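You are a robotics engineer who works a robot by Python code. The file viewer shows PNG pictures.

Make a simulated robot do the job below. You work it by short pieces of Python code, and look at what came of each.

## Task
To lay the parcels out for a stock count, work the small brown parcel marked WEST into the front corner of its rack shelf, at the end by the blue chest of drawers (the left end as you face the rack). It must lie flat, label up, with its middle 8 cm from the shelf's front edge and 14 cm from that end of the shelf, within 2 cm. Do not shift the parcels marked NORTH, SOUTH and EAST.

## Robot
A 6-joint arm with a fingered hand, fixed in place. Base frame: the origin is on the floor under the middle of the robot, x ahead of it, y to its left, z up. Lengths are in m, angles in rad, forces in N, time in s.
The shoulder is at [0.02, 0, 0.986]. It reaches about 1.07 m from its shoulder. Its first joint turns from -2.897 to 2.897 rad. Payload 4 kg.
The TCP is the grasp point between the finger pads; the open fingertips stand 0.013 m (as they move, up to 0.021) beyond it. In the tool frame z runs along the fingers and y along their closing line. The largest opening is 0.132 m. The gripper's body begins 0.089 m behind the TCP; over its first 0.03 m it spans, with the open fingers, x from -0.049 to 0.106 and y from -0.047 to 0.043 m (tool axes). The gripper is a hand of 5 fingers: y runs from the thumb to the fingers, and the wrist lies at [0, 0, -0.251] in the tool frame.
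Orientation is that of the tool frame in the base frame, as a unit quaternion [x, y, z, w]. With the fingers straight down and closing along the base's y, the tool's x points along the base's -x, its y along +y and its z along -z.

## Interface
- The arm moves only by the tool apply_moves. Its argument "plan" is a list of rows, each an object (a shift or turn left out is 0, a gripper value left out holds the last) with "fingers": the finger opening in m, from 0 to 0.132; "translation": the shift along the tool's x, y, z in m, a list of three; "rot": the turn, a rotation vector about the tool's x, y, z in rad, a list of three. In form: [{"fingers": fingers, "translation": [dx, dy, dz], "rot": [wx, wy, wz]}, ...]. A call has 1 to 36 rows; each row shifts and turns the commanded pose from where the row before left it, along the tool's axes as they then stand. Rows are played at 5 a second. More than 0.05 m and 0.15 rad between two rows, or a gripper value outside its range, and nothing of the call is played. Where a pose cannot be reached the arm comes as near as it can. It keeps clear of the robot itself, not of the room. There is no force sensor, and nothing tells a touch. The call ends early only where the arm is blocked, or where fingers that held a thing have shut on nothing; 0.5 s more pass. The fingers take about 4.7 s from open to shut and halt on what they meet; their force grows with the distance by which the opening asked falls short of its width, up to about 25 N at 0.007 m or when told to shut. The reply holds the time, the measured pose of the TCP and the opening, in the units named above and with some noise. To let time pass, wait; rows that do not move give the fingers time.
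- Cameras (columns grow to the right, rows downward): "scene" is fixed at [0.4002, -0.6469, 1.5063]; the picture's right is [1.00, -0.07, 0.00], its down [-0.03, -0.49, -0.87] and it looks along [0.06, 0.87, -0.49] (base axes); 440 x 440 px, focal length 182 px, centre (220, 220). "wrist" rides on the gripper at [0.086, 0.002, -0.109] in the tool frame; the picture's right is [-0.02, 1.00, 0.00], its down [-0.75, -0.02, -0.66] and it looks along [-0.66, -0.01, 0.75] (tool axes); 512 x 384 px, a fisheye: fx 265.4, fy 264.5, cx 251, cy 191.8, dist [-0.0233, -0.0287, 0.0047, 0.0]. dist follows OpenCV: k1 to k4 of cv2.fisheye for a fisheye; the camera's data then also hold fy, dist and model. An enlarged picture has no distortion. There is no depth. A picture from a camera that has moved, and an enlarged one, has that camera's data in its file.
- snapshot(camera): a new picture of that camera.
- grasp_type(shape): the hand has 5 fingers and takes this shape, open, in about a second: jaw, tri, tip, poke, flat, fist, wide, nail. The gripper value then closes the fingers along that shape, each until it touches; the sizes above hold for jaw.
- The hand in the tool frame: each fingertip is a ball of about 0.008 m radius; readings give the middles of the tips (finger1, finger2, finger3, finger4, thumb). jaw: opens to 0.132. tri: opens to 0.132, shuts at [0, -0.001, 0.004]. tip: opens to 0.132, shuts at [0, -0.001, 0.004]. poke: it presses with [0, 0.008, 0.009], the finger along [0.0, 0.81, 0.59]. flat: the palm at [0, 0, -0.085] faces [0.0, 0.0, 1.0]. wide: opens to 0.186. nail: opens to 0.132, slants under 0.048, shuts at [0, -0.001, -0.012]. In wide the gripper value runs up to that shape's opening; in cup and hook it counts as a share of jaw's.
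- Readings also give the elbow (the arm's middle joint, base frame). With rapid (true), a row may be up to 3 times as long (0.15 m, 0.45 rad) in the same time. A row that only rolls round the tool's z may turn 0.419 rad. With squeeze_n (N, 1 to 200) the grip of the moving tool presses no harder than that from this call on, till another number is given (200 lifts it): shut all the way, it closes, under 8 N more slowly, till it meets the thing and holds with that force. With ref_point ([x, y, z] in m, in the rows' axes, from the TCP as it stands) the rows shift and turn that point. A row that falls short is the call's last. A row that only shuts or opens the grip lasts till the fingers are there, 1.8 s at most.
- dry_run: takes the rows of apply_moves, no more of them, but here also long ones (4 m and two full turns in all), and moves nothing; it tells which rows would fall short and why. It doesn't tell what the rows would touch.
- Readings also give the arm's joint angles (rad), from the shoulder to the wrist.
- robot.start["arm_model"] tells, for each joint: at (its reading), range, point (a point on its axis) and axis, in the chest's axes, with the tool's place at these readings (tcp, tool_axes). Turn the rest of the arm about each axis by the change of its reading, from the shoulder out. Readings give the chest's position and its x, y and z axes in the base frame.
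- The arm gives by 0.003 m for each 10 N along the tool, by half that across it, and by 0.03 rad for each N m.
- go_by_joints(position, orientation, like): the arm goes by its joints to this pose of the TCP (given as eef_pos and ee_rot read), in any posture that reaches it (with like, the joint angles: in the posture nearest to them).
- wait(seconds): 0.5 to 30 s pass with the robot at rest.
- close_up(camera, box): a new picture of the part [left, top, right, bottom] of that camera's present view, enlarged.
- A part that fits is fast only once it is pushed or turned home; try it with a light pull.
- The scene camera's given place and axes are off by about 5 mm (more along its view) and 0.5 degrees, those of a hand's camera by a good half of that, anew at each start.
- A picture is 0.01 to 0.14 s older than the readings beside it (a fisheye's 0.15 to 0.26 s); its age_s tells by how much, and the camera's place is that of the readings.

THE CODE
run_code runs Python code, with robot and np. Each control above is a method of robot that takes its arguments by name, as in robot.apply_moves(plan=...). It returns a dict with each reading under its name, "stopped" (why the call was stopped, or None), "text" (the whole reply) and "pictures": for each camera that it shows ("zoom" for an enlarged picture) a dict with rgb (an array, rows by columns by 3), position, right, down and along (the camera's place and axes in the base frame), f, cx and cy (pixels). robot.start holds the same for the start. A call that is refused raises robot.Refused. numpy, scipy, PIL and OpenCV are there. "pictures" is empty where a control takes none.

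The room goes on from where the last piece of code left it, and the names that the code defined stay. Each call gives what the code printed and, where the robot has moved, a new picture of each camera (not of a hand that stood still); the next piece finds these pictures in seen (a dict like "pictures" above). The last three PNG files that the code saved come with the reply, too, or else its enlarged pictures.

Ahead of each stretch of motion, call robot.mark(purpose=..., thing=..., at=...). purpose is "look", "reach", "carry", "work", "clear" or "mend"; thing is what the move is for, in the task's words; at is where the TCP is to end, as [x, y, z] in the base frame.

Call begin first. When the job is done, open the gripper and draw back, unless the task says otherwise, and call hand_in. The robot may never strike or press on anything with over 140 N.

Request:
begin()

```text
The code runs in /workdir/runs/start0.
time: 0.0
eef_pos: [0.1272, 0.5322, 1.0653]
ee_rot: [0.0, 1.0, 0.001, 0.0]
grip_width: 0.132
shape: jaw
fingertips: [[0.0343, 0.074, 0.0051], [0.0123, 0.0736, 0.0051], [-0.0129, 0.0738, 0.0049], [-0.0357, 0.0742, 0.0049], [-0.0002, -0.0758, 0.0029]]
joint angles: [-1.372, 0.347, 0.0, 1.569, 0.0, 1.225, -0.199]
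elbow: [0.0586, 0.187, 1.3987]
chest position: [0.0, 0.0003, 0.9847]
chest axes: [[1.0, 0.0, 0.0], [0.0, 1.0, 0.0], [0.0, 0.0, 1.0]]
at 0 s; pictures: scene, wrist
```

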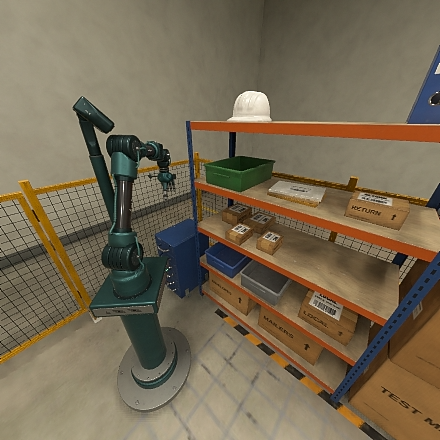

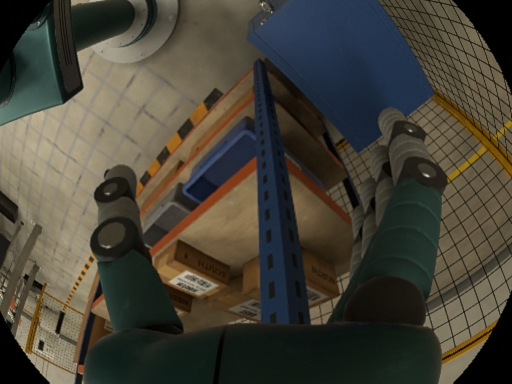

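```python
import json
s=robot.start
for k,v in s.items():
    if k not in('pictures',): print(k, v)
for c,p in s['pictures'].items():
    print(c,{k:v for k,v in p.items() if k!='rgb'})
z1=robot.close_up(camera='scene',box=[210,190,290,270])
z2=robot.close_up(camera='scene',box=[140,100,440,400])
z3=robot.close_up(camera='wrist',box=[130,200,350,350])
for z in (z1,z2,z3):
    p=z['pictures']['zoom']; print(p['rgb'].shape,{k:v for k,v in p.items() if k!='rgb'})
```

```text
stopped None
text time: 0.0
eef_pos: [0.1272, 0.5322, 1.0653]
ee_rot: [0.0, 1.0, 0.001, 0.0]
grip_width: 0.132
shape: jaw
fingertips: [[0.0343, 0.074, 0.0051], [0.0123, 0.0736, 0.0051], [-0.0129, 0.0738, 0.0049], [-0.0357, 0.0742, 0.0049], [-0.0002, -0.0758, 0.0029]]
joint angles: [-1.372, 0.347, 0.0, 1.569, 0.0, 1.225, -0.199]
elbow: [0.0586, 0.187, 1.3987]
chest position: [0.0, 0.0003, 0.9847]
chest axes: [[1.0, 0.0, 0.0], [0.0, 1.0, 0.0], [0.0, 0.0, 1.0]]
time 0.0
eef_pos [0.1272, 0.5322, 1.0653]
ee_rot [0.0, 1.0, 0.001, 0.0]
grip_width 0.132
shape jaw
fingertips [[0.0343, 0.074, 0.0051], [0.0123, 0.0736, 0.0051], [-0.0129, 0.0738, 0.0049], [-0.0357, 0.0742, 0.0049], [-0.0002, -0.0758, 0.0029]]
joint angles [-1.372, 0.347, 0.0, 1.569, 0.0, 1.225, -0.199]
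elbow [0.0586, 0.187, 1.3987]
chest position [0.0, 0.0003, 0.9847]
chest axes [[1.0, 0.0, 0.0], [0.0, 1.0, 0.0], [0.0, 0.0, 1.0]]
arm_model {'at': [-1.372, 0.34784, 0.0, 1.56888, -0.00052, 1.22487, -0.19844], 'range': [[-2.86234, 2.86234], [-1.46608, 2.05949], [0.0, 0.0], [0.03491, 2.56563], [-1.46608, 1.46608], [-2.00713, 2.00713], [-3.00197, 3.00197]], 'point': [[0.02, 0.0, -0.1761], [0.02, 0.0, 0.0], [0.0292, 0.0456, 0.1283], [0.0581, 0.1891, 0.4137], [0.1116, 0.4545, 0.3591], [0.1271, 0.532, 0.3306], [0.1271, 0.532, 0.2606]], 'axis': [[0.0, 0.0, -1.0], [-0.9803, 0.1975, 0.0], [0.0, 0.0, 0.0], [-0.9803, 0.1975, 0.0], [-0.0669, -0.3323, -0.9408], [-0.9804, 0.1971, 0.0001], [-0.0001, 0.0, -1.0]], 'slides': [False, False, False, False, False, False, False], 'tcp': [0.1271, 0.532, 0.0792], 'tool_axes': [[-1.0, -0.0001, 0.0001], [-0.0001, 1.0, 0.0], [-0.0001, 0.0, -1.0]]}
scene {'position': array([ 0.4002, -0.6469,  1.5063]), 'right': array([ 0.9978, -0.0663,  0.    ]), 'down': array([-0.0325, -0.4889, -0.8717]), 'along': array([ 0.0578,  0.8698, -0.49  ]), 'f': 181.5, 'cx': 220.0, 'cy': 220.0, 'age_s': 0.017}
wrist {'position': array([0.0423, 0.5334, 1.1731]), 'right': array([ 0.0222,  0.9998, -0.0011]), 'down': array([ 0.7532, -0.0161,  0.6575]), 'along': array([ 0.6574, -0.0154, -0.7534]), 'f': 265.4, 'cx': 251.0, 'cy': 191.8, 'fy': 264.5, 'dist': array([-0.0233, -0.0287,  0.0047,  0.    ]), 'model': 'fisheye', 'age_s': 0.237}
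(440, 440, 3) {'position': array([ 0.4002, -0.6469,  1.5063]), 'right': array([ 0.9978, -0.0663,  0.    ]), 'down': array([-0.0325, -0.4889, -0.8717]), 'along': array([ 0.0578,  0.8698, -0.49  ]), 'f': 998.1, 'cx': 55.0, 'cy': 165.0, 'age_s': 0.017}
(440, 440, 3) {'position': array([ 0.4002, -0.6469,  1.5063]), 'right': array([ 0.9978, -0.0663,  0.    ]), 'down': array([-0.0325, -0.4889, -0.8717]), 'along': array([ 0.0578,  0.8698, -0.49  ]), 'f': 266.2, 'cx': 117.3, 'cy': 176.0, 'age_s': 0.017}
(512, 512, 3) {'position': array([0.0423, 0.5334, 1.1731]), 'right': array([ 0.0222,  0.9998, -0.0011]), 'down': array([ 0.7532, -0.0161,  0.6575]), 'along': array([ 0.6574, -0.0154, -0.7534]), 'f': 487.3, 'cx': 286.2, 'cy': 60.5, 'age_s': 0.237}
at 0 s; pictures: 002_zoom.png, 003_zoom.png, 004_zoom.png
```

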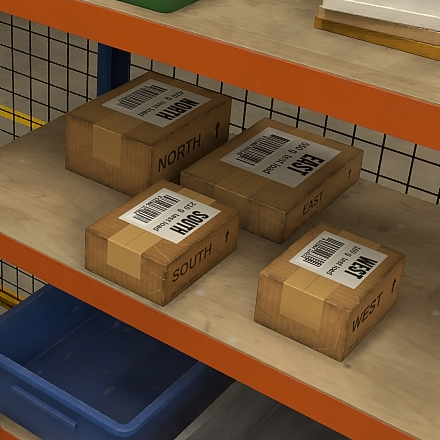

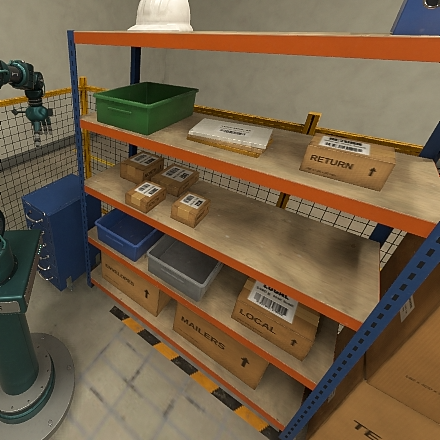

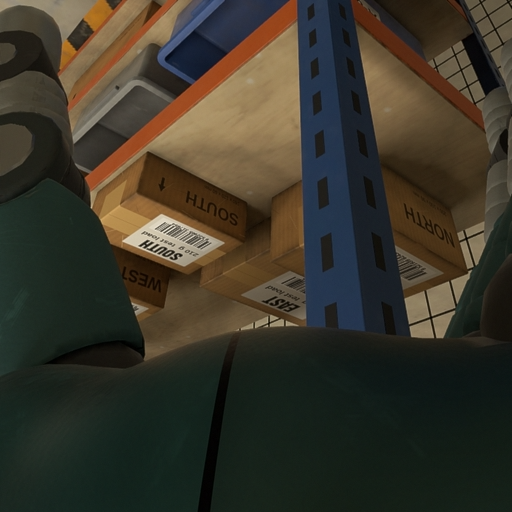

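```python
import cv2
from PIL import Image, ImageDraw
from scipy.spatial.transform import Rotation as R
P={}
def zoom(name,cam,box,sc=2,grid=True):
    z=robot.close_up(camera=cam,box=box); p=z['pictures']['zoom']; P[name]=p
    show(name,sc,grid); return p
def show(name,sc=2,grid=True,lines=None,gain=1.0):
    p=P[name]
    im=Image.fromarray(np.clip(p['rgb'].astype(float)*gain,0,255).astype(np.uint8)); im=im.resize((im.width*sc,im.height*sc),Image.BICUBIC)
    d=ImageDraw.Draw(im)
    if lines is not None:
        for a,b,c in lines:
            pts=[proj(p,np.array(a)+(np.array(b)-np.array(a))*t) for t in np.linspace(0,1,30)]
            pts=[tuple(q*sc) for q in pts if q is not None]
            if len(pts)>1: d.line(pts,fill=c,width=1)
    im.save(name+'.png')
def ray(p,u,v):
    x=(u-p['cx'])/p['f']; y=(v-p['cy'])/p.get('fy',p['f'])
    if p.get('model')=='fisheye':
        td=np.hypot(x,y); k=p['dist']; t=td
        for _ in range(20): t=td/(1+k[0]*t**2+k[1]*t**4+k[2]*t**6+k[3]*t**8)
        d=np.sin(t)*(x*p['right']+y*p['down'])/max(td,1e-9)+np.cos(t)*p['along']
    else: d=x*p['right']+y*p['down']+p['along']
    return np.array(p['position']),d/np.linalg.norm(d)
def proj(p,X):
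    d=np.array(X)-p['position']; x,y,z=d@p['right'],d@p['down'],d@p['along']
    if p.get('model')=='fisheye':
        r=np.hypot(x,y); t=np.arctan2(r,z); k=p['dist']
        if t>1.35: return None
        td=t*(1+k[0]*t**2+k[1]*t**4+k[2]*t**6+k[3]*t**8)
        return np.array([p['cx']+p['f']*td*x/r,p['cy']+p['fy']*td*y/r])
    if z<0.02: return None
    return np.array([p['cx']+p['f']*x/z,p['cy']+p['f']*y/z])
zoom('s1','scene',[212,192,286,266])
zoom('s2','scene',[182,180,256,254])
zoom('w1','wrist',[145,225,255,335])
```

```text
at 0 s; pictures: s1.png, s2.png, w1.png
```

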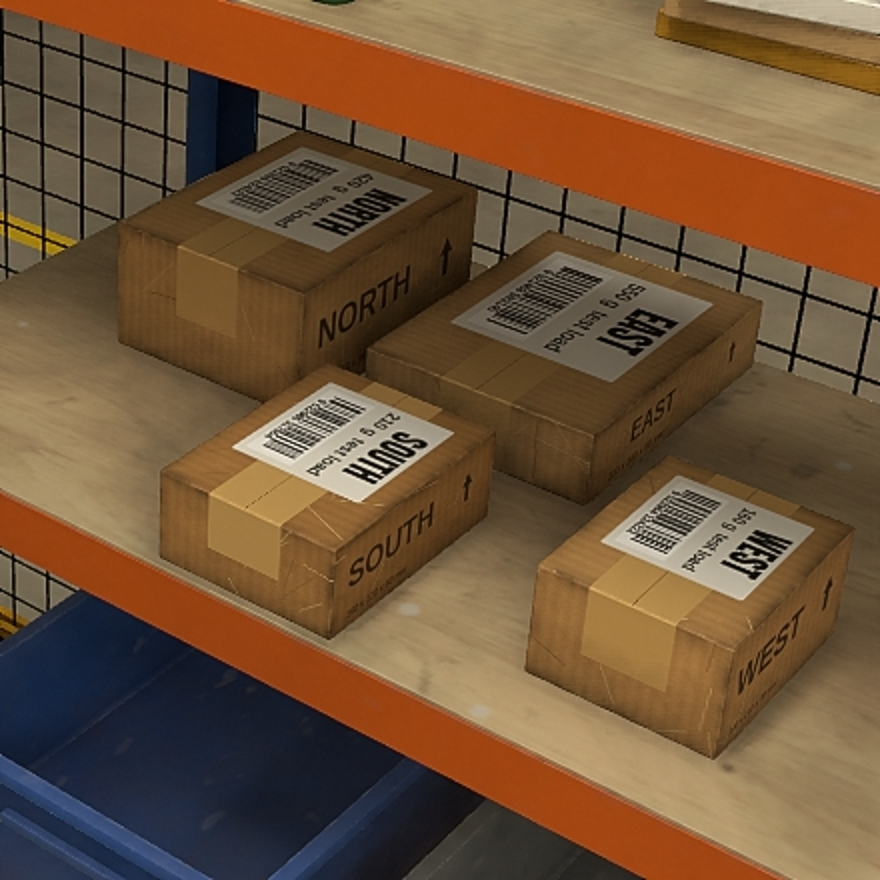

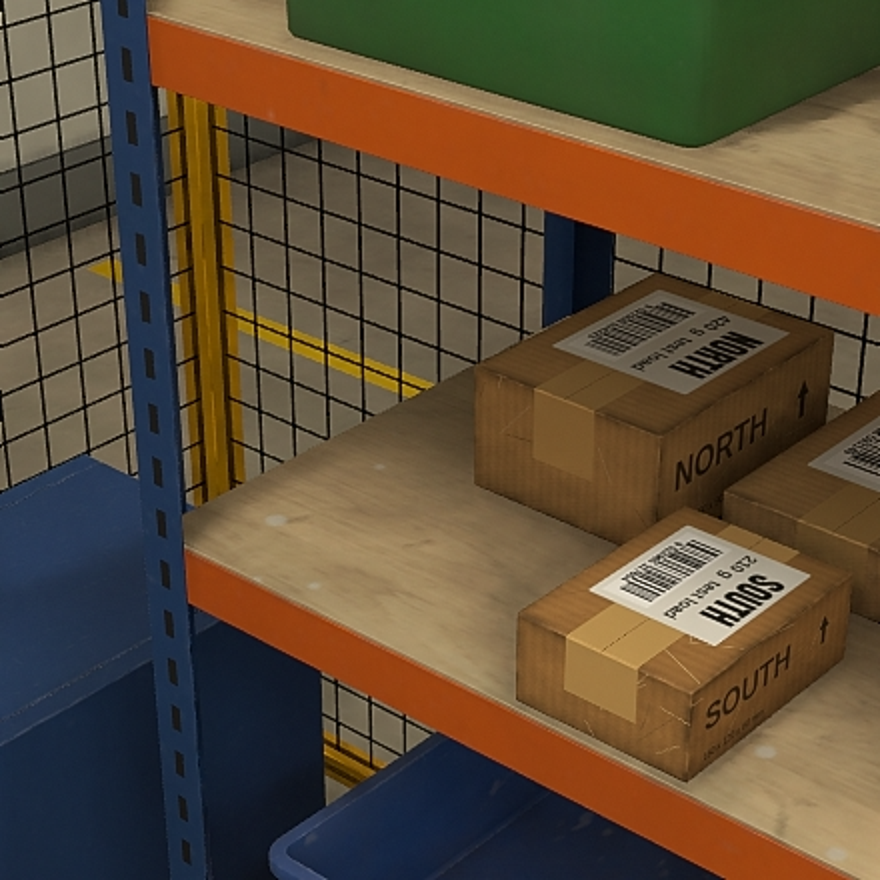

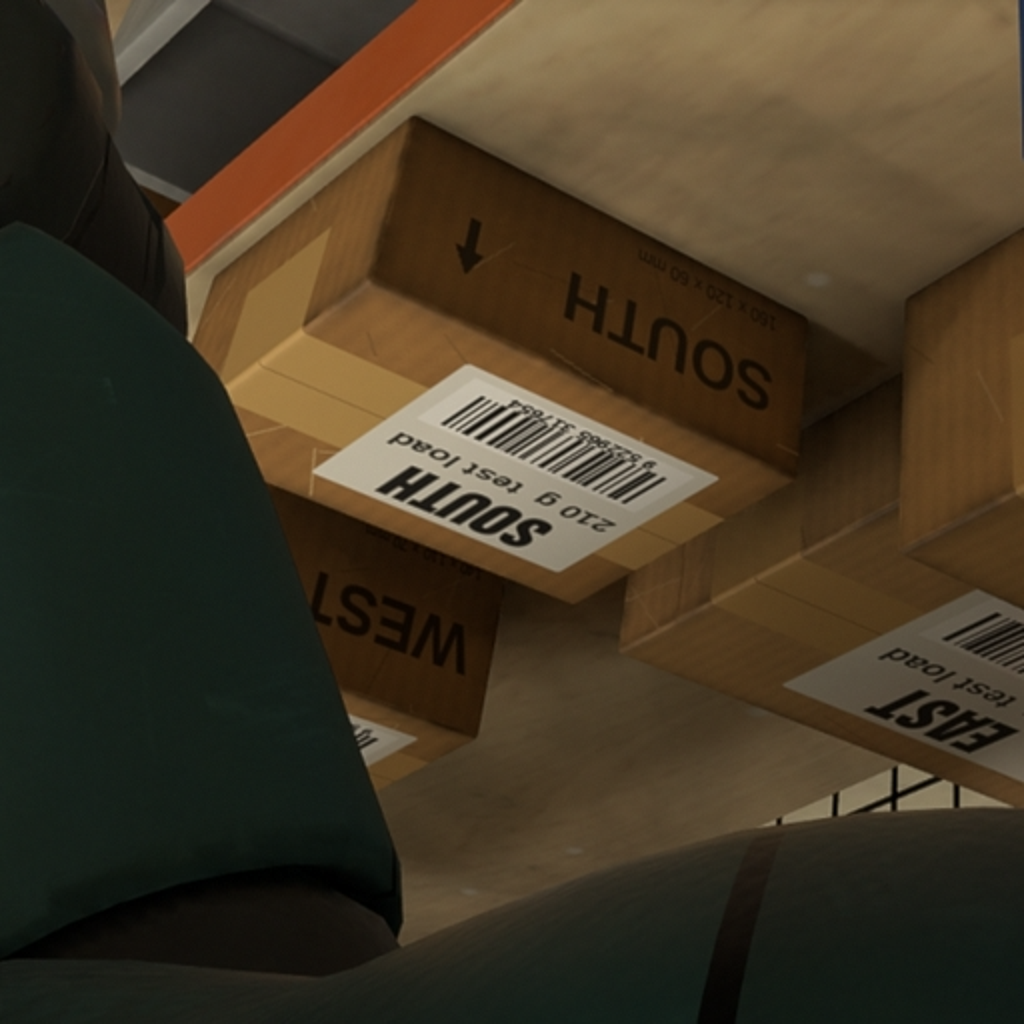

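```python
zoom('w2','wrist',[170,270,210,310]); show('w2',2,gain=2.5)
zoom('w3','wrist',[190,120,370,300])
zoom('s3','scene',[252,228,286,262]); show('s3',2,gain=1.5)
def tri(obs):
    A=np.zeros((3,3));b=np.zeros(3);rs=[]
    for n,u,v in obs:
        o,d=ray(P[n],u/2,v/2); M=np.eye(3)-np.outer(d,d);A+=M;b+=M@o;rs.append((o,M))
    X=np.linalg.solve(A,b); return X,[np.linalg.norm(M@(X-o)) for o,M in rs]
np.set_printoptions(precision=4,suppress=True)
print('S FLB',tri([('s1',161,556),('w1',414,116)]))
print('S FLT',tri([('s1',161,470),('w1',371,279)]))
print('S BLT',tri([('s1',327,363),('w1',796,476)]))
print('S BRT',tri([('s1',495,432),('w1',573,603)]))
print('W BLT',tri([('s1',673,455),('w1',477,737)]))
print('E FRT',tri([('s1',594,436),('w1',620,651)]))
print('N FRT',tri([('s1',303,292),('w1',902,552)]))
```

```text
S FLB (array([0.5064, 0.3538, 0.7993]), [np.float64(0.0036000148840628176), np.float64(0.003600014884062999)])
S FLT (array([0.5055, 0.3544, 0.8573]), [np.float64(0.0037969882203393096), np.float64(0.00379698822033938)])
S BLT (array([0.6157, 0.4657, 0.8576]), [np.float64(0.004014713531633263), np.float64(0.004014713531633413)])
S BRT (array([0.6988, 0.3816, 0.8582]), [np.float64(0.0044406016291334794), np.float64(0.0044406016291331655)])
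W BLT (array([0.7857, 0.3341, 0.8683]), [np.float64(0.00350548637932624), np.float64(0.003505486379326281)])
E FRT (array([0.7588, 0.3884, 0.8484]), [np.float64(0.0040597948786290595), np.float64(0.004059794878629162)])
N FRT (array([0.6049, 0.5006, 0.8881]), [np.float64(0.0042233841940442825), np.float64(0.0042233841940442106)])
at 0 s; pictures: w2.png, w3.png, s3.png
```

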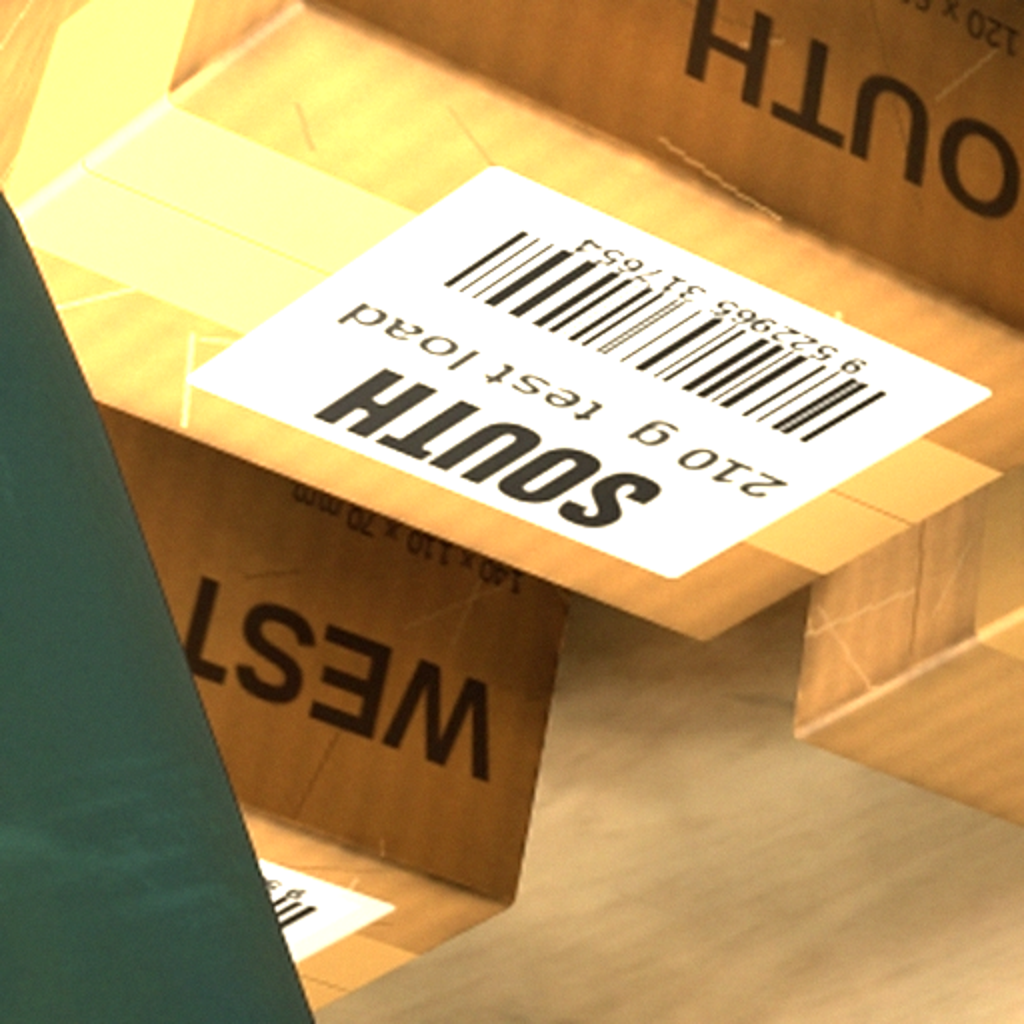

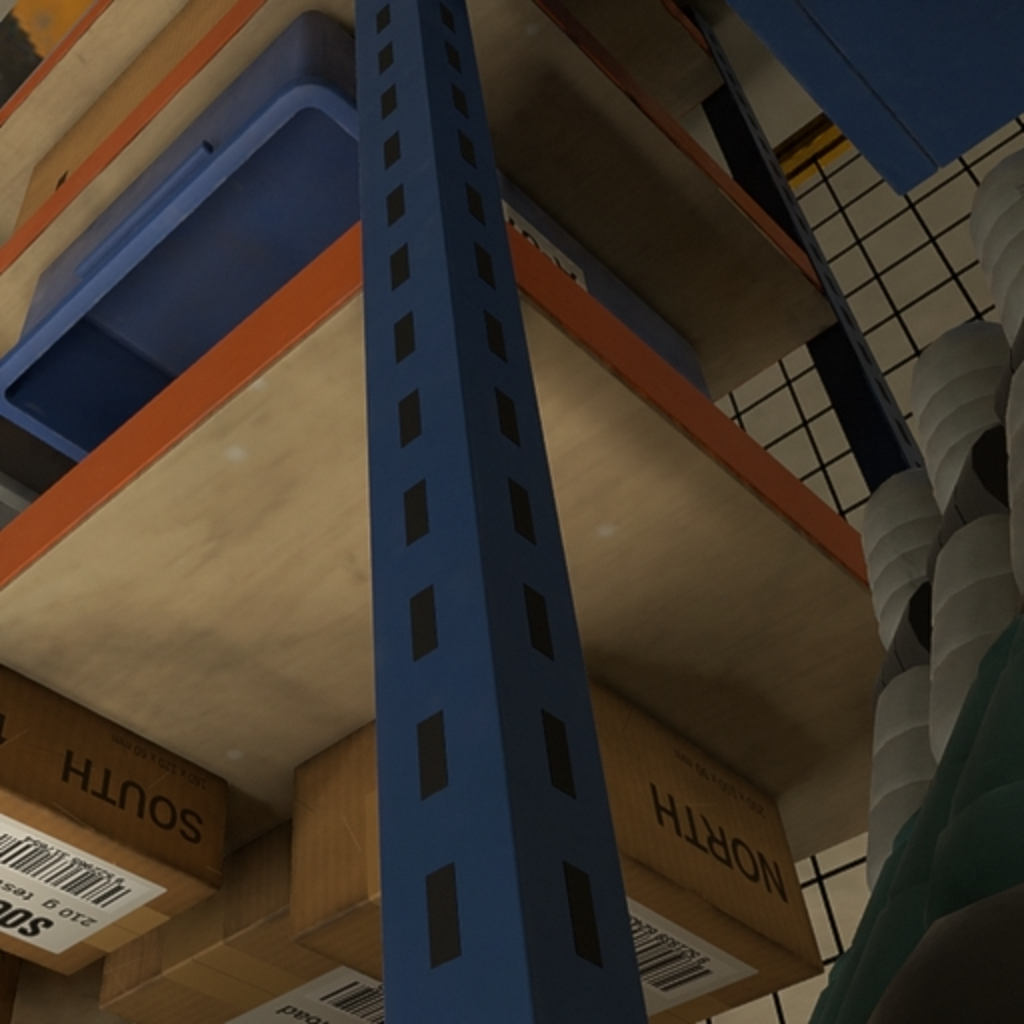

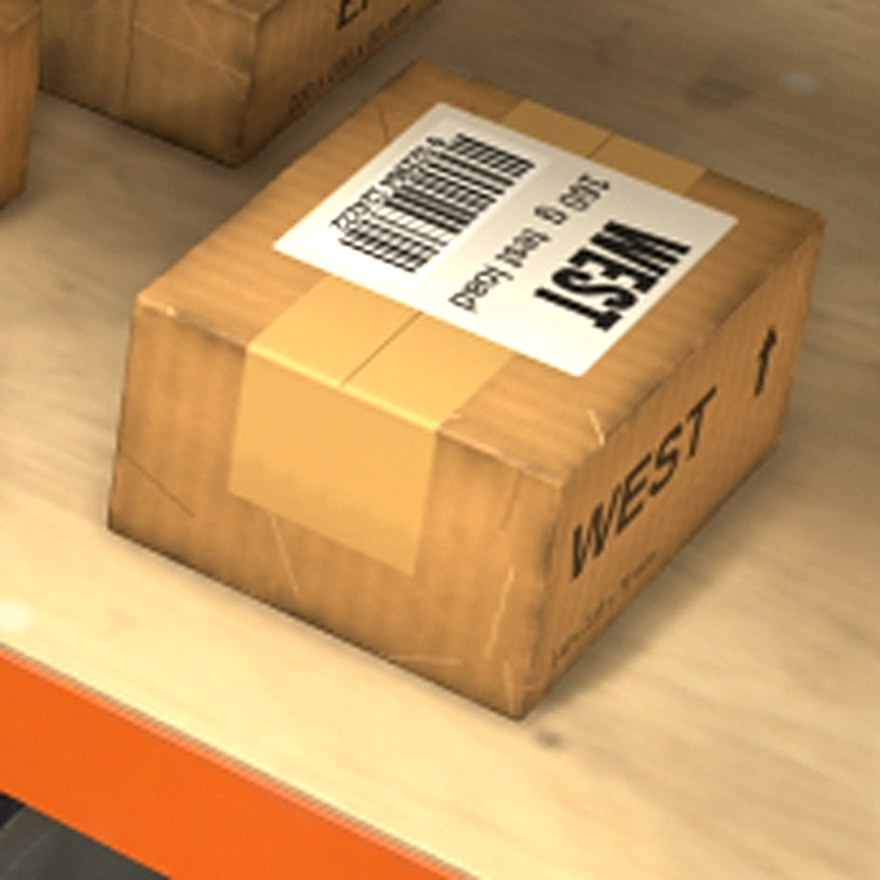

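```python
zoom('s4','scene',[300,200,440,340])
zoom('s5','scene',[180,160,330,310])
from scipy.optimize import least_squares
POSE={n:(np.array(s['eef_pos']),R.from_quat(s['ee_rot'])) for n in ('w1','w2','w3')}
names=['sx','sy','sz','sa','sb','sc','wx','wy','wz','wa','wb','wc','ox','oy','oz','yaw','zu','beam',
 'Wu','Wv','Wa','Su','Sv','Sa','Eu','Ev','Ea','Nu','Nv','Na','EL','EW','EH','NL','NW','NH']
x0=dict.fromkeys(names,0.0); x0.update(ox=0.28,oy=0.56,oz=0.8,yaw=-0.785,zu=1.14,beam=0.05,Wu=0.55,Wv=0.12,Su=0.36,Sv=0.1,Eu=0.38,Ev=0.33,Nu=0.19,Nv=0.29,EL=.22,EW=.16,EH=.05,NL=.2,NW=.15,NH=.09)
def cam(n,x):
    p=dict(P[n])
    if n[0]=='s':
        dR=R.from_rotvec([x['sa'],x['sb'],x['sc']]); dp=np.array([x['sx'],x['sy'],x['sz']])
    else:
        Rt=POSE[n][1]; dR=R.from_rotvec(Rt.apply([x['wa'],x['wb'],x['wc']])); dp=Rt.apply([x['wx'],x['wy'],x['wz']])
    p['position']=p['position']+dp
    for k in('right','down','along'): p[k]=dR.apply(p[k])
    return p
def rk(x,q): return np.array([x['ox'],x['oy'],x['oz']])+R.from_euler('z',x['yaw']).apply(q)
def dims(x,b): return {'W':(.14,.11,.07),'S':(.16,.12,.06),'E':(x['EL'],x['EW'],x['EH']),'N':(x['NL'],x['NW'],x['NH'])}[b]
def corner(x,b,c,ins=0.0007):
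    L,W,H=dims(x,b)
    q=np.array([(W/2-ins)*(1 if c[1]=='R' else -1),(L/2-ins)*(1 if c[0]=='B' else -1),H-ins if c[2]=='T' else ins])
    return rk(x,R.from_euler('z',x[b+'a']).apply(q)+[x[b+'u'],x[b+'v'],0])
pts=[('s1','S','FLB',161,556),('s1','S','FLT',161,470),('s1','S','BLT',327,363),('s1','S','BRT',495,432),('s1','S','FRB',330,639),('s1','S','FRT',334,551),('s1','S','BRB',488,514),
('w1','S','FLB',414,116),('w1','S','FLT',371,279),('w1','S','BLT',796,476),('w1','S','BRT',573,603),('w1','S','BLB',808,319),('w1','S','FRB',215,277),
('s1','W','BLT',673,455),('w1','W','BLT',477,737),('s3','W','BLT',420,58),('s3','W','FLT',137,296),('s3','W','FLB',108,527),('s3','W','FRB',520,719),('s3','W','FRT',562,484),('s3','W','BRT',825,214),('s3','W','BRB',778,447),
('s1','E','FRT',594,436),('w1','E','FRT',620,651),('s1','E','FLT',367,346),('s1','E','BLT',550,230),('s1','E','BRT',762,300),('s1','E','FRB',587,505),('s1','E','BRB',752,366),
('s1','N','FRT',303,292),('w1','N','FRT',902,552),('w1','N','FRB',906,297),('s1','N','FLT',119,224),('s1','N','FLB',119,340),('s1','N','BLT',302,129),('s1','N','BRT',477,187),('w3','N','BLT',823,970),('w3','N','BLB',775,797)]
# line obs: (pic,u,v,kind)
lns=[('s2',187,548,'ft'),('s2',830,872,'ft'),('s1',0,492,'ft'),('s1',750,877,'ft'),('w3',0,590,'ft'),('w3',362,287,'ft'),('w1',520,2,'ft'),('w1',187,276,'ft'),
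('s2',186,514,'lt'),('s2',470,367,'lt'),('w3',520,290,'lt'),('w3',867,587,'lt'),
('s2',150,15,'ut'),('s2',878,229,'ut'),('s1',878,192,'ut'),('s2',157,86,'ub'),('s2',878,314,'ub'),('s1',878,287,'ub'),
('s2',190,603,'fb'),('s2',725,878,'fb'),('w3',360,222,'fb'),('w3',0,528,'fb')]
def line(x,k):
    return {'ft':([0,0,0],[1,0,0]),'lt':([0,0,0],[0,.5,0]),'ut':([0,0,x['zu']-x['oz']],[1,0,x['zu']-x['oz']]),'ub':([0,0,x['zu']-x['oz']-x['beam']],[1,0,x['zu']-x['oz']-x['beam']]),'fb':([0,0,-x['beam']],[1,0,-x['beam']])}[k]
def res(v):
    x=dict(zip(names,v)); r=[]
    C={n:cam(n,x) for n in set([p[0] for p in pts]+[l[0] for l in lns])}
    for n,b,c,u,w in pts:
        X=corner(x,b,c); o,d=ray(C[n],u/2,w/2); e=(X-o)-d*((X-o)@d); r+=[e@C[n]['right']/0.001,e@C[n]['down']/0.001]
    for n,u,w,k in lns:
        a,b=[rk(x,q) for q in line(x,k)]; o,d=ray(C[n],u/2,w/2); nn=np.cross(b-a,d); nn/=np.linalg.norm(nn); r.append((a-o)@nn/0.0015)
    r+=[x['sx']/.005,x['sy']/.008,x['sz']/.006]+[x[k]/.009 for k in('sa','sb','sc')]+[x[k]/.003 for k in('wx','wy','wz')]+[x[k]/.005 for k in('wa','wb','wc')]
    return np.array(r)
sol=least_squares(res,[x0[k] for k in names]); X=dict(zip(names,sol.x))
sd=np.sqrt(np.diag(np.linalg.inv(sol.jac.T@sol.jac)))
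for k,e in zip(names,sd): print(k,round(X[k],4),round(e,4))
print(np.round(sol.fun,1))
```

```text
sx 0.0026 0.0042
sy -0.0058 0.0044
sz 0.0055 0.0042
sa 0.0026 0.0021
sb 0.004 0.0026
sc -0.0045 0.0036
wx 0.0009 0.0028
wy 0.0008 0.0028
wz 0.0014 0.0028
wa -0.0051 0.0027
wb 0.0013 0.0033
wc 0.0008 0.0039
ox 0.2899 0.0032
oy 0.5668 0.0035
oz 0.7968 0.0035
yaw -0.7954 0.0045
zu 1.1475 0.0034
beam 0.0406 0.001
Wu 0.5695 0.0018
Wv 0.1268 0.0012
Wa 0.0025 0.0057
Su 0.3616 0.0015
Sv 0.089 0.0008
Sa 0.0053 0.0046
Eu 0.3779 0.0016
Ev 0.3239 0.0015
Ea 0.0077 0.0055
Nu 0.1943 0.0012
Nv 0.2833 0.0013
Na 0.0062 0.0059
EL 0.2183 0.0019
EW 0.1603 0.0011
EH 0.0502 0.0007
NL 0.2003 0.0015
NW 0.1495 0.0011
NH 0.0906 0.0007
[-0.6  0.6  0.   0.4  0.6  0.2  0.5 -0.8 -0.6  0.6  0.1 -0.1 -0.4  0.8
  0.2 -0.1  0.1  0.5  0.2  0.4  0.6 -0.  -0.3 -0.5  0.3  0.3 -1.7 -0.1
  0.2  0.2  0.5  0.  -0.1  0.1  0.3  0.2 -0.3  0.6 -0.3 -0.3  0.7  0.5
  0.9 -0.6  0.1 -0.5  0.1  0.2  0.8  0.8 -0.9 -0.4  0.8  0.4 -1.   0.1
  0.3 -0.1 -0.3  0.3  0.  -0.3  0.4 -0.1  0.2 -0.8  0.1  1.1 -0.9  0.
  0.7  0.   0.3 -0.3 -0.4  0.9  0.1  0.5  0.6  2.9 -1.1  0.1 -1.4 -1.7
  0.9  0.1 -0.  -0.6  0.3  0.1  0.2  0.6 -0.7 -0.4  0.8 -0.7  0.3  0.7
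  0.5 -0.7  0.9  0.3  0.4 -0.5  0.3  0.3  0.5 -1.   0.3  0.2]
at 0 s; pictures: s4.png, s5.png
```

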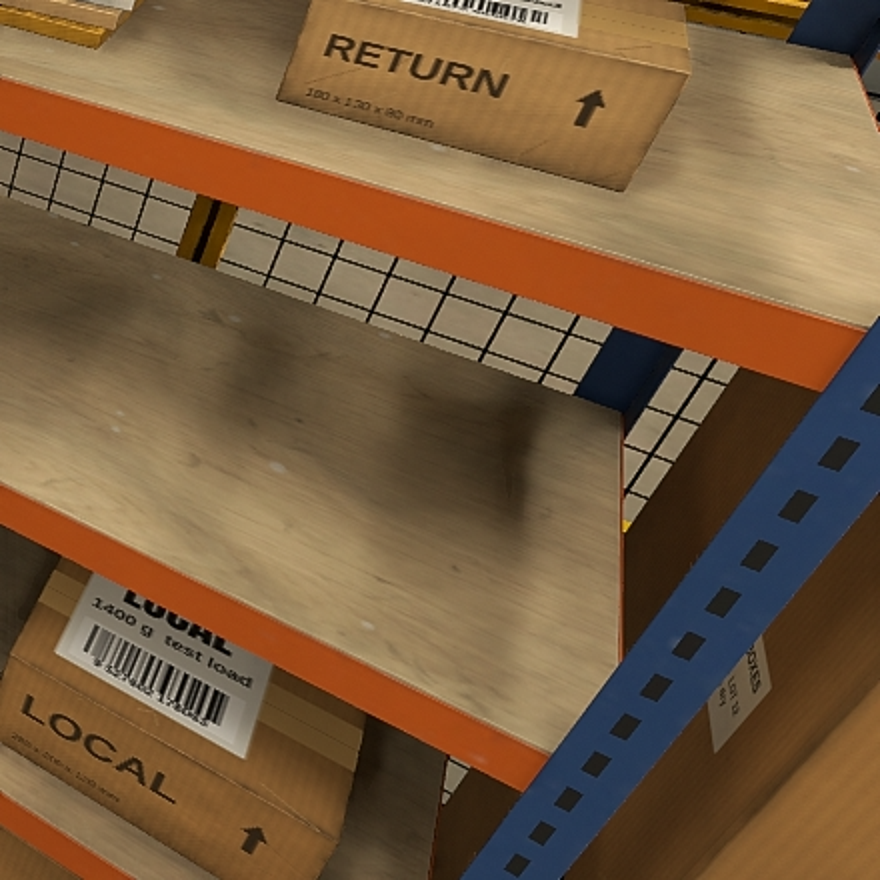

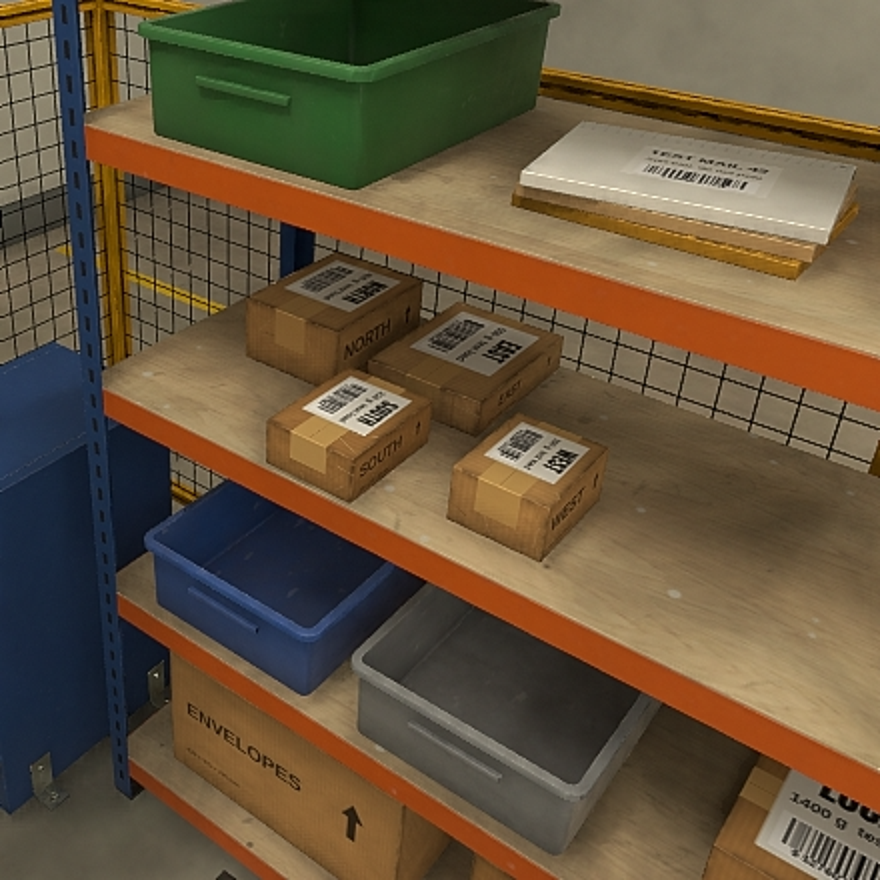

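```python
lns+=[('s4',0,484,'ft'),('s4',548,756,'ft'),('s4',0,522,'fb'),('s4',523,792,'fb'),('s4',0,78,'ut'),('s4',868,333,'ut'),('s4',0,126,'ub'),('s4',824,391,'ub')]
def fit():
    global X,sol
    sol=least_squares(res,[X[k] for k in names]); X=dict(zip(names,sol.x))
    sd=np.sqrt(np.diag(np.linalg.pinv(sol.jac.T@sol.jac)))
    print(' '.join(f'{k}={X[k]:.4f}({e:.4f})' for k,e in zip(names,sd))); print('max res',np.abs(sol.fun).max())
fit()
P['w0']=s['pictures']['wrist']; POSE['w0']=POSE['w1']; show('w0',2,gain=1.6)
p0,R0=POSE['w0']
def toolpt(n,u,v,xp):
    o,d=ray(P[n],u,v); p0,R0=POSE[n]; o=R0.inv().apply(o-p0); d=R0.inv().apply(d); return o+d*(xp-o[0])/d[0]
for nm,u,v,xp in [('th mid',115,240,.013),('th dist',113,188,.011),('f mid',427,172,.046),('f dist',409,130,.044)]: print(nm,toolpt('w0',u,v,xp))
for t in s['fingertips']: print(proj(P['w0'],p0+R0.apply(t))*2)
zoom('s6','scene',[135,135,205,205]); show('s6',2,gain=1.6)
zoom('s7','scene',[60,85,220,245]); show('s7',2,gain=1.6)
```

```text
sx=0.0018(0.0042) sy=-0.0049(0.0044) sz=0.0055(0.0041) sa=0.0027(0.0020) sb=0.0034(0.0024) sc=-0.0052(0.0036) wx=0.0006(0.0028) wy=0.0007(0.0028) wz=0.0014(0.0028) wa=-0.0055(0.0027) wb=0.0007(0.0033) wc=-0.0002(0.0038) ox=0.2901(0.0032) oy=0.5660(0.0034) oz=0.7972(0.0035) yaw=-0.7913(0.0040) zu=1.1469(0.0033) beam=0.0392(0.0008) Wu=0.5691(0.0018) Wv=0.1256(0.0009) Wa=-0.0021(0.0053) Su=0.3611(0.0015) Sv=0.0887(0.0007) Sa=0.0012(0.0041) Eu=0.3784(0.0016) Ev=0.3237(0.0015) Ea=0.0034(0.0051) Nu=0.1947(0.0012) Nv=0.2838(0.0013) Na=0.0022(0.0056) EL=0.2185(0.0019) EW=0.1603(0.0011) EH=0.0502(0.0007) NL=0.2004(0.0015) NW=0.1494(0.0011) NH=0.0906(0.0007)
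max res 3.6403805384560606
th mid [ 0.013  -0.0522 -0.0523]
th dist [ 0.011  -0.0681 -0.0188]
f mid [ 0.046   0.0517 -0.0556]
f dist [ 0.044   0.0625 -0.0252]
[790.3945 239.2189]
[770.2888 309.2328]
[749.0804 378.6375]
[731.194  430.7858]
[244.1423 357.726 ]
at 0 s; pictures: w0.png, s6.png, s7.png
```

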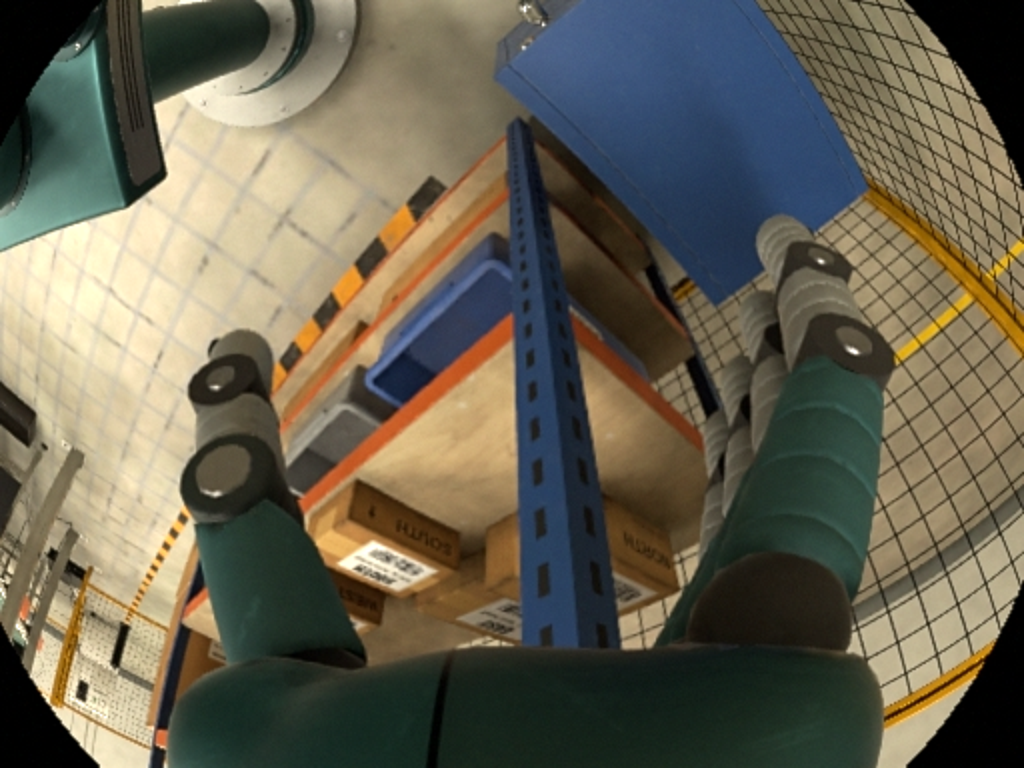

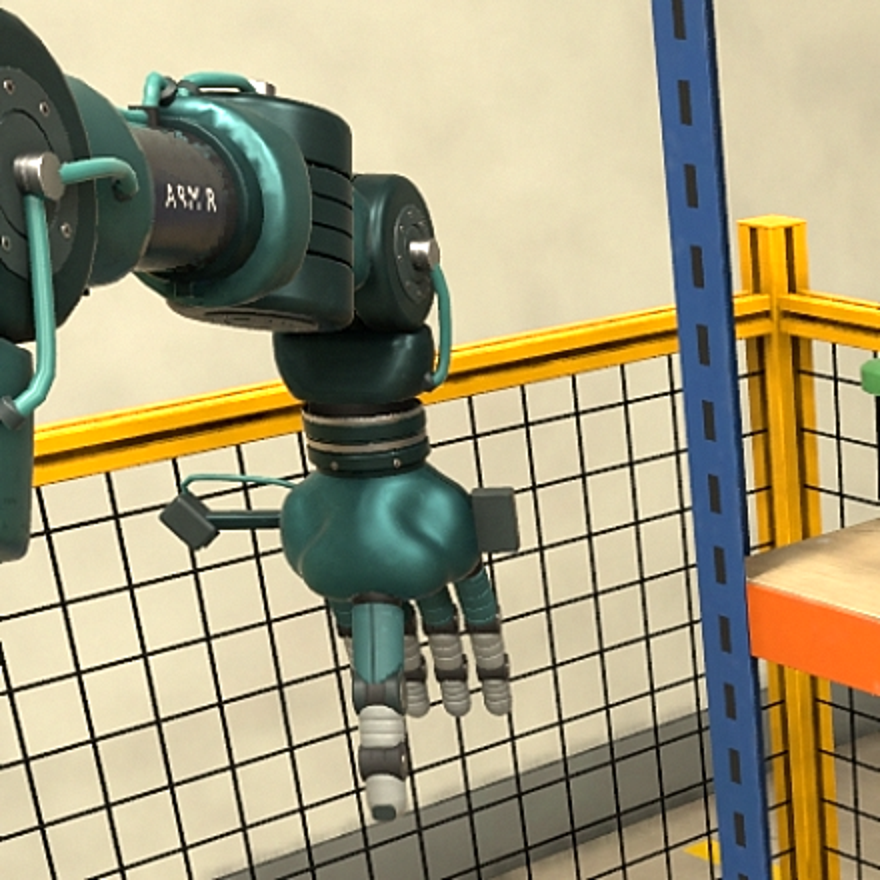

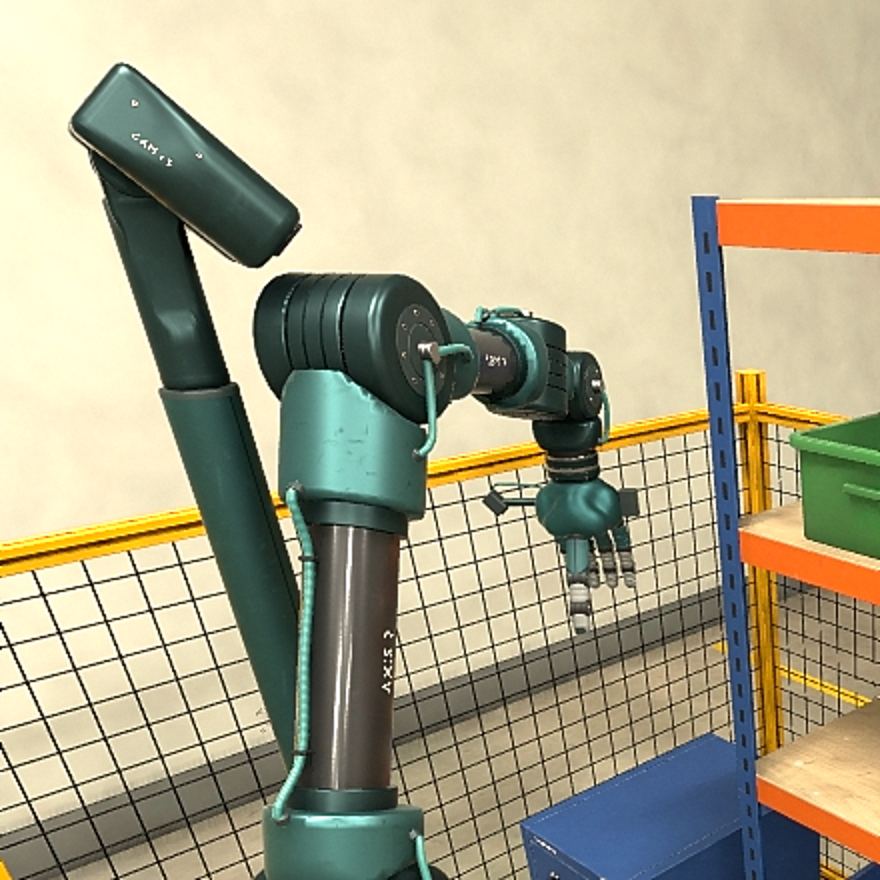

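```python
AM=s['arm_model']; q0=np.array(AM['at']); CH=np.array([0,0.0003,0.986])
def fk(q):
    Rm=R.identity(); t=np.zeros(3); J=[]
    for i in range(7):
        a=np.array(AM['axis'][i]); p=np.array(AM['point'][i]); J.append(Rm.apply(p)+t+CH)
        if np.linalg.norm(a)<.5: continue
        Ri=R.from_rotvec(a/np.linalg.norm(a)*(q[i]-q0[i])); t=t+Rm.apply(p-Ri.apply(p)); Rm=Rm*Ri
    return Rm.apply(AM['tcp'])+t+CH, Rm*R.from_matrix(np.array(AM['tool_axes']).T), np.array(J)
idx=[0,1,3,4,5,6]; lo=np.array(AM['range'])[idx,0]; hi=np.array(AM['range'])[idx,1]
def ik(p,Rt,qi):
    def f(v):
        q=np.zeros(7); q[idx]=v; a,b,_=fk(q); return np.r_[a-p,0.3*(b*Rt.inv()).as_rotvec()]
    so=least_squares(f,np.clip(np.array(qi)[idx],lo+1e-4,hi-1e-4),bounds=(lo,hi)); q=np.zeros(7); q[idx]=so.x; return q,np.linalg.norm(so.fun)
def RR(): return R.from_euler('z',X['yaw'])
def tork(p): return RR().inv().apply(np.array(p)-[X['ox'],X['oy'],X['oz']])
def ori(th,yaw=0):
    t=np.radians(th); M=np.array([[0,np.sin(t),np.cos(t)],[1,0,0],[0,np.cos(t),-np.sin(t)]]).T
    return RR()*R.from_euler('z',np.radians(yaw))*R.from_matrix(M)
print('shoulder',tork([0.02,0,.986]),'tcp',tork(s['eef_pos']))
for th in (15,20,25,30,35):
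    print(th); q=np.array([-0.3,0.8,0,2.0,0.3,-0.8,1.4])
    for nm,r in [('pre',[.569,-.02,.09]),('grasp',[.569,.072,.05]),('lift',[.56,.03,.14]),('mid',[.36,.025,.14]),('above',[.14,.025,.14]),('place',[.14,.026,.05]),('ret',[.14,-.02,.075])]:
        q,e=ik(rk(X,r),ori(th),q); print('  ',nm,np.round(q,2),round(e,4))
# post and hand camera extents
def onplane(n,u,v,ax,val):
    o,d=ray(cam(n,X),u/2,v/2); o=tork(o); d=RR().inv().apply(d); return o+d*(val-o[ax])/d[ax]
print('post',onplane('s2',186,548,1,-0.003),onplane('s2',146,548,1,-0.003),onplane('w3',375,650,1,-0.003),onplane('w3',490,650,1,-0.003),onplane('w3',583,650,0,-0.003))
def tp(n,u,v):
    o,d=ray(cam(n,X),u/2,v/2); o=R0.inv().apply(o-p0); d=R0.inv().apply(d); return o+d*(0-o[1])/d[1]
for a in [(160,515),(185,490),(200,550),(218,530),(178,480),(518,490),(518,550),(432,360),(275,360),(438,250),(385,175)]: print(a,tp('s6',*a))
```

```text
shoulder [ 0.2128 -0.59    0.1888] tcp [-0.0904 -0.1396  0.2681]
15
   pre [ 0.21  0.88  0.    2.06 -1.15 -0.49  0.39] 0.0
   grasp [ 0.05  0.99  0.    1.81 -1.   -0.56  0.6 ] 0.0
   lift [ 0.1   0.78  0.    1.97 -1.01 -0.49  0.63] 0.0
   mid [-0.23  0.67  0.    2.35 -0.95 -0.9   0.58] 0.0
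   above [-0.73  0.84  0.    2.49 -1.47 -1.51  0.1 ] 0.0263
   place [-0.75  1.    0.    2.4  -1.43 -1.54  0.13] 0.0
   ret [-0.78  0.86  0.    2.55 -1.03 -1.57  0.54] 0.0
20
   pre [ 0.19  0.82  0.    2.05 -1.02 -0.44  0.51] 0.0
   grasp [ 0.04  0.94  0.    1.82 -0.89 -0.49  0.7 ] 0.0
   lift [ 0.08  0.73  0.    1.95 -0.89 -0.41  0.73] 0.0
   mid [-0.27  0.59  0.    2.32 -0.72 -0.81  0.82] 0.0
   above [-1.07  0.54  0.    2.38  0.47 -0.94  2.06] 0.0
   place [-1.13  0.83  0.    2.38  0.85 -1.12  2.5 ] 0.0
   ret [-1.23  0.85  0.    2.55  1.29 -1.13  3.  ] 0.0005
25
   pre [ 0.16  0.76  0.    2.04 -0.9  -0.37  0.61] 0.0
   grasp [ 0.01  0.9   0.    1.81 -0.78 -0.41  0.79] 0.0
   lift [ 0.06  0.69  0.    1.93 -0.79 -0.32  0.82] 0.0
   mid [-0.31  0.53  0.    2.29 -0.56 -0.69  0.98] 0.0
   above [-1.03  0.49  0.    2.35  0.33 -0.79  1.92] 0.0
   place [-1.07  0.73  0.    2.36  0.5  -1.01  2.13] 0.0
   ret [-1.14  0.67  0.    2.5   0.67 -1.03  2.32] 0.0
30
   pre [ 0.13  0.72  0.    2.02 -0.8  -0.29  0.71] 0.0
   grasp [-0.01  0.86  0.    1.79 -0.69 -0.32  0.87] 0.0
   lift [ 0.04  0.65  0.    1.9  -0.7  -0.22  0.9 ] 0.0
   mid [-0.34  0.49  0.    2.25 -0.45 -0.55  1.09] 0.0
   above [-1.01  0.45  0.    2.31  0.25 -0.64  1.84] 0.0
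   place [-1.03  0.67  0.    2.33  0.34 -0.87  1.96] 0.0
   ret [-1.08  0.59  0.    2.46  0.42 -0.89  2.05] 0.0
35
   pre [ 0.1   0.68  0.    1.99 -0.7  -0.21  0.79] 0.0
   grasp [-0.03  0.83  0.    1.76 -0.61 -0.21  0.94] 0.0
   lift [ 0.01  0.63  0.    1.87 -0.63 -0.12  0.96] 0.0
   mid [-0.36  0.46  0.    2.21 -0.37 -0.42  1.17] 0.0
   above [-1.    0.42  0.    2.27  0.2  -0.49  1.79] 0.0
   place [-1.    0.63  0.    2.3   0.24 -0.72  1.86] 0.0
   ret [-1.04  0.53  0.    2.42  0.29 -0.74  1.92] 0.0
post [ 0.038  -0.003   0.0032] [-0.0017 -0.003  -0.0125] [ 0.0339 -0.003   0.1631] [-0.0027 -0.003   0.1838] [-0.003   0.0355  0.1632]
(160, 515) [ 0.1061  0.     -0.127 ]
(185, 490) [ 0.0912  0.     -0.1395]
(200, 550) [ 0.0895  0.     -0.1084]
(218, 530) [ 0.0786  0.     -0.1186]
(178, 480) [ 0.0937  0.     -0.1446]
(518, 490) [-0.0754  0.     -0.1357]
(518, 550) [-0.0716  0.     -0.1045]
(432, 360) [-0.041   0.     -0.2015]
(275, 360) [ 0.0355  0.     -0.2029]
(438, 250) [-0.051   0.     -0.2536]
(385, 175) [-0.0307  0.     -0.2882]
at 0 s; pictures: none, as the robot has not moved
```

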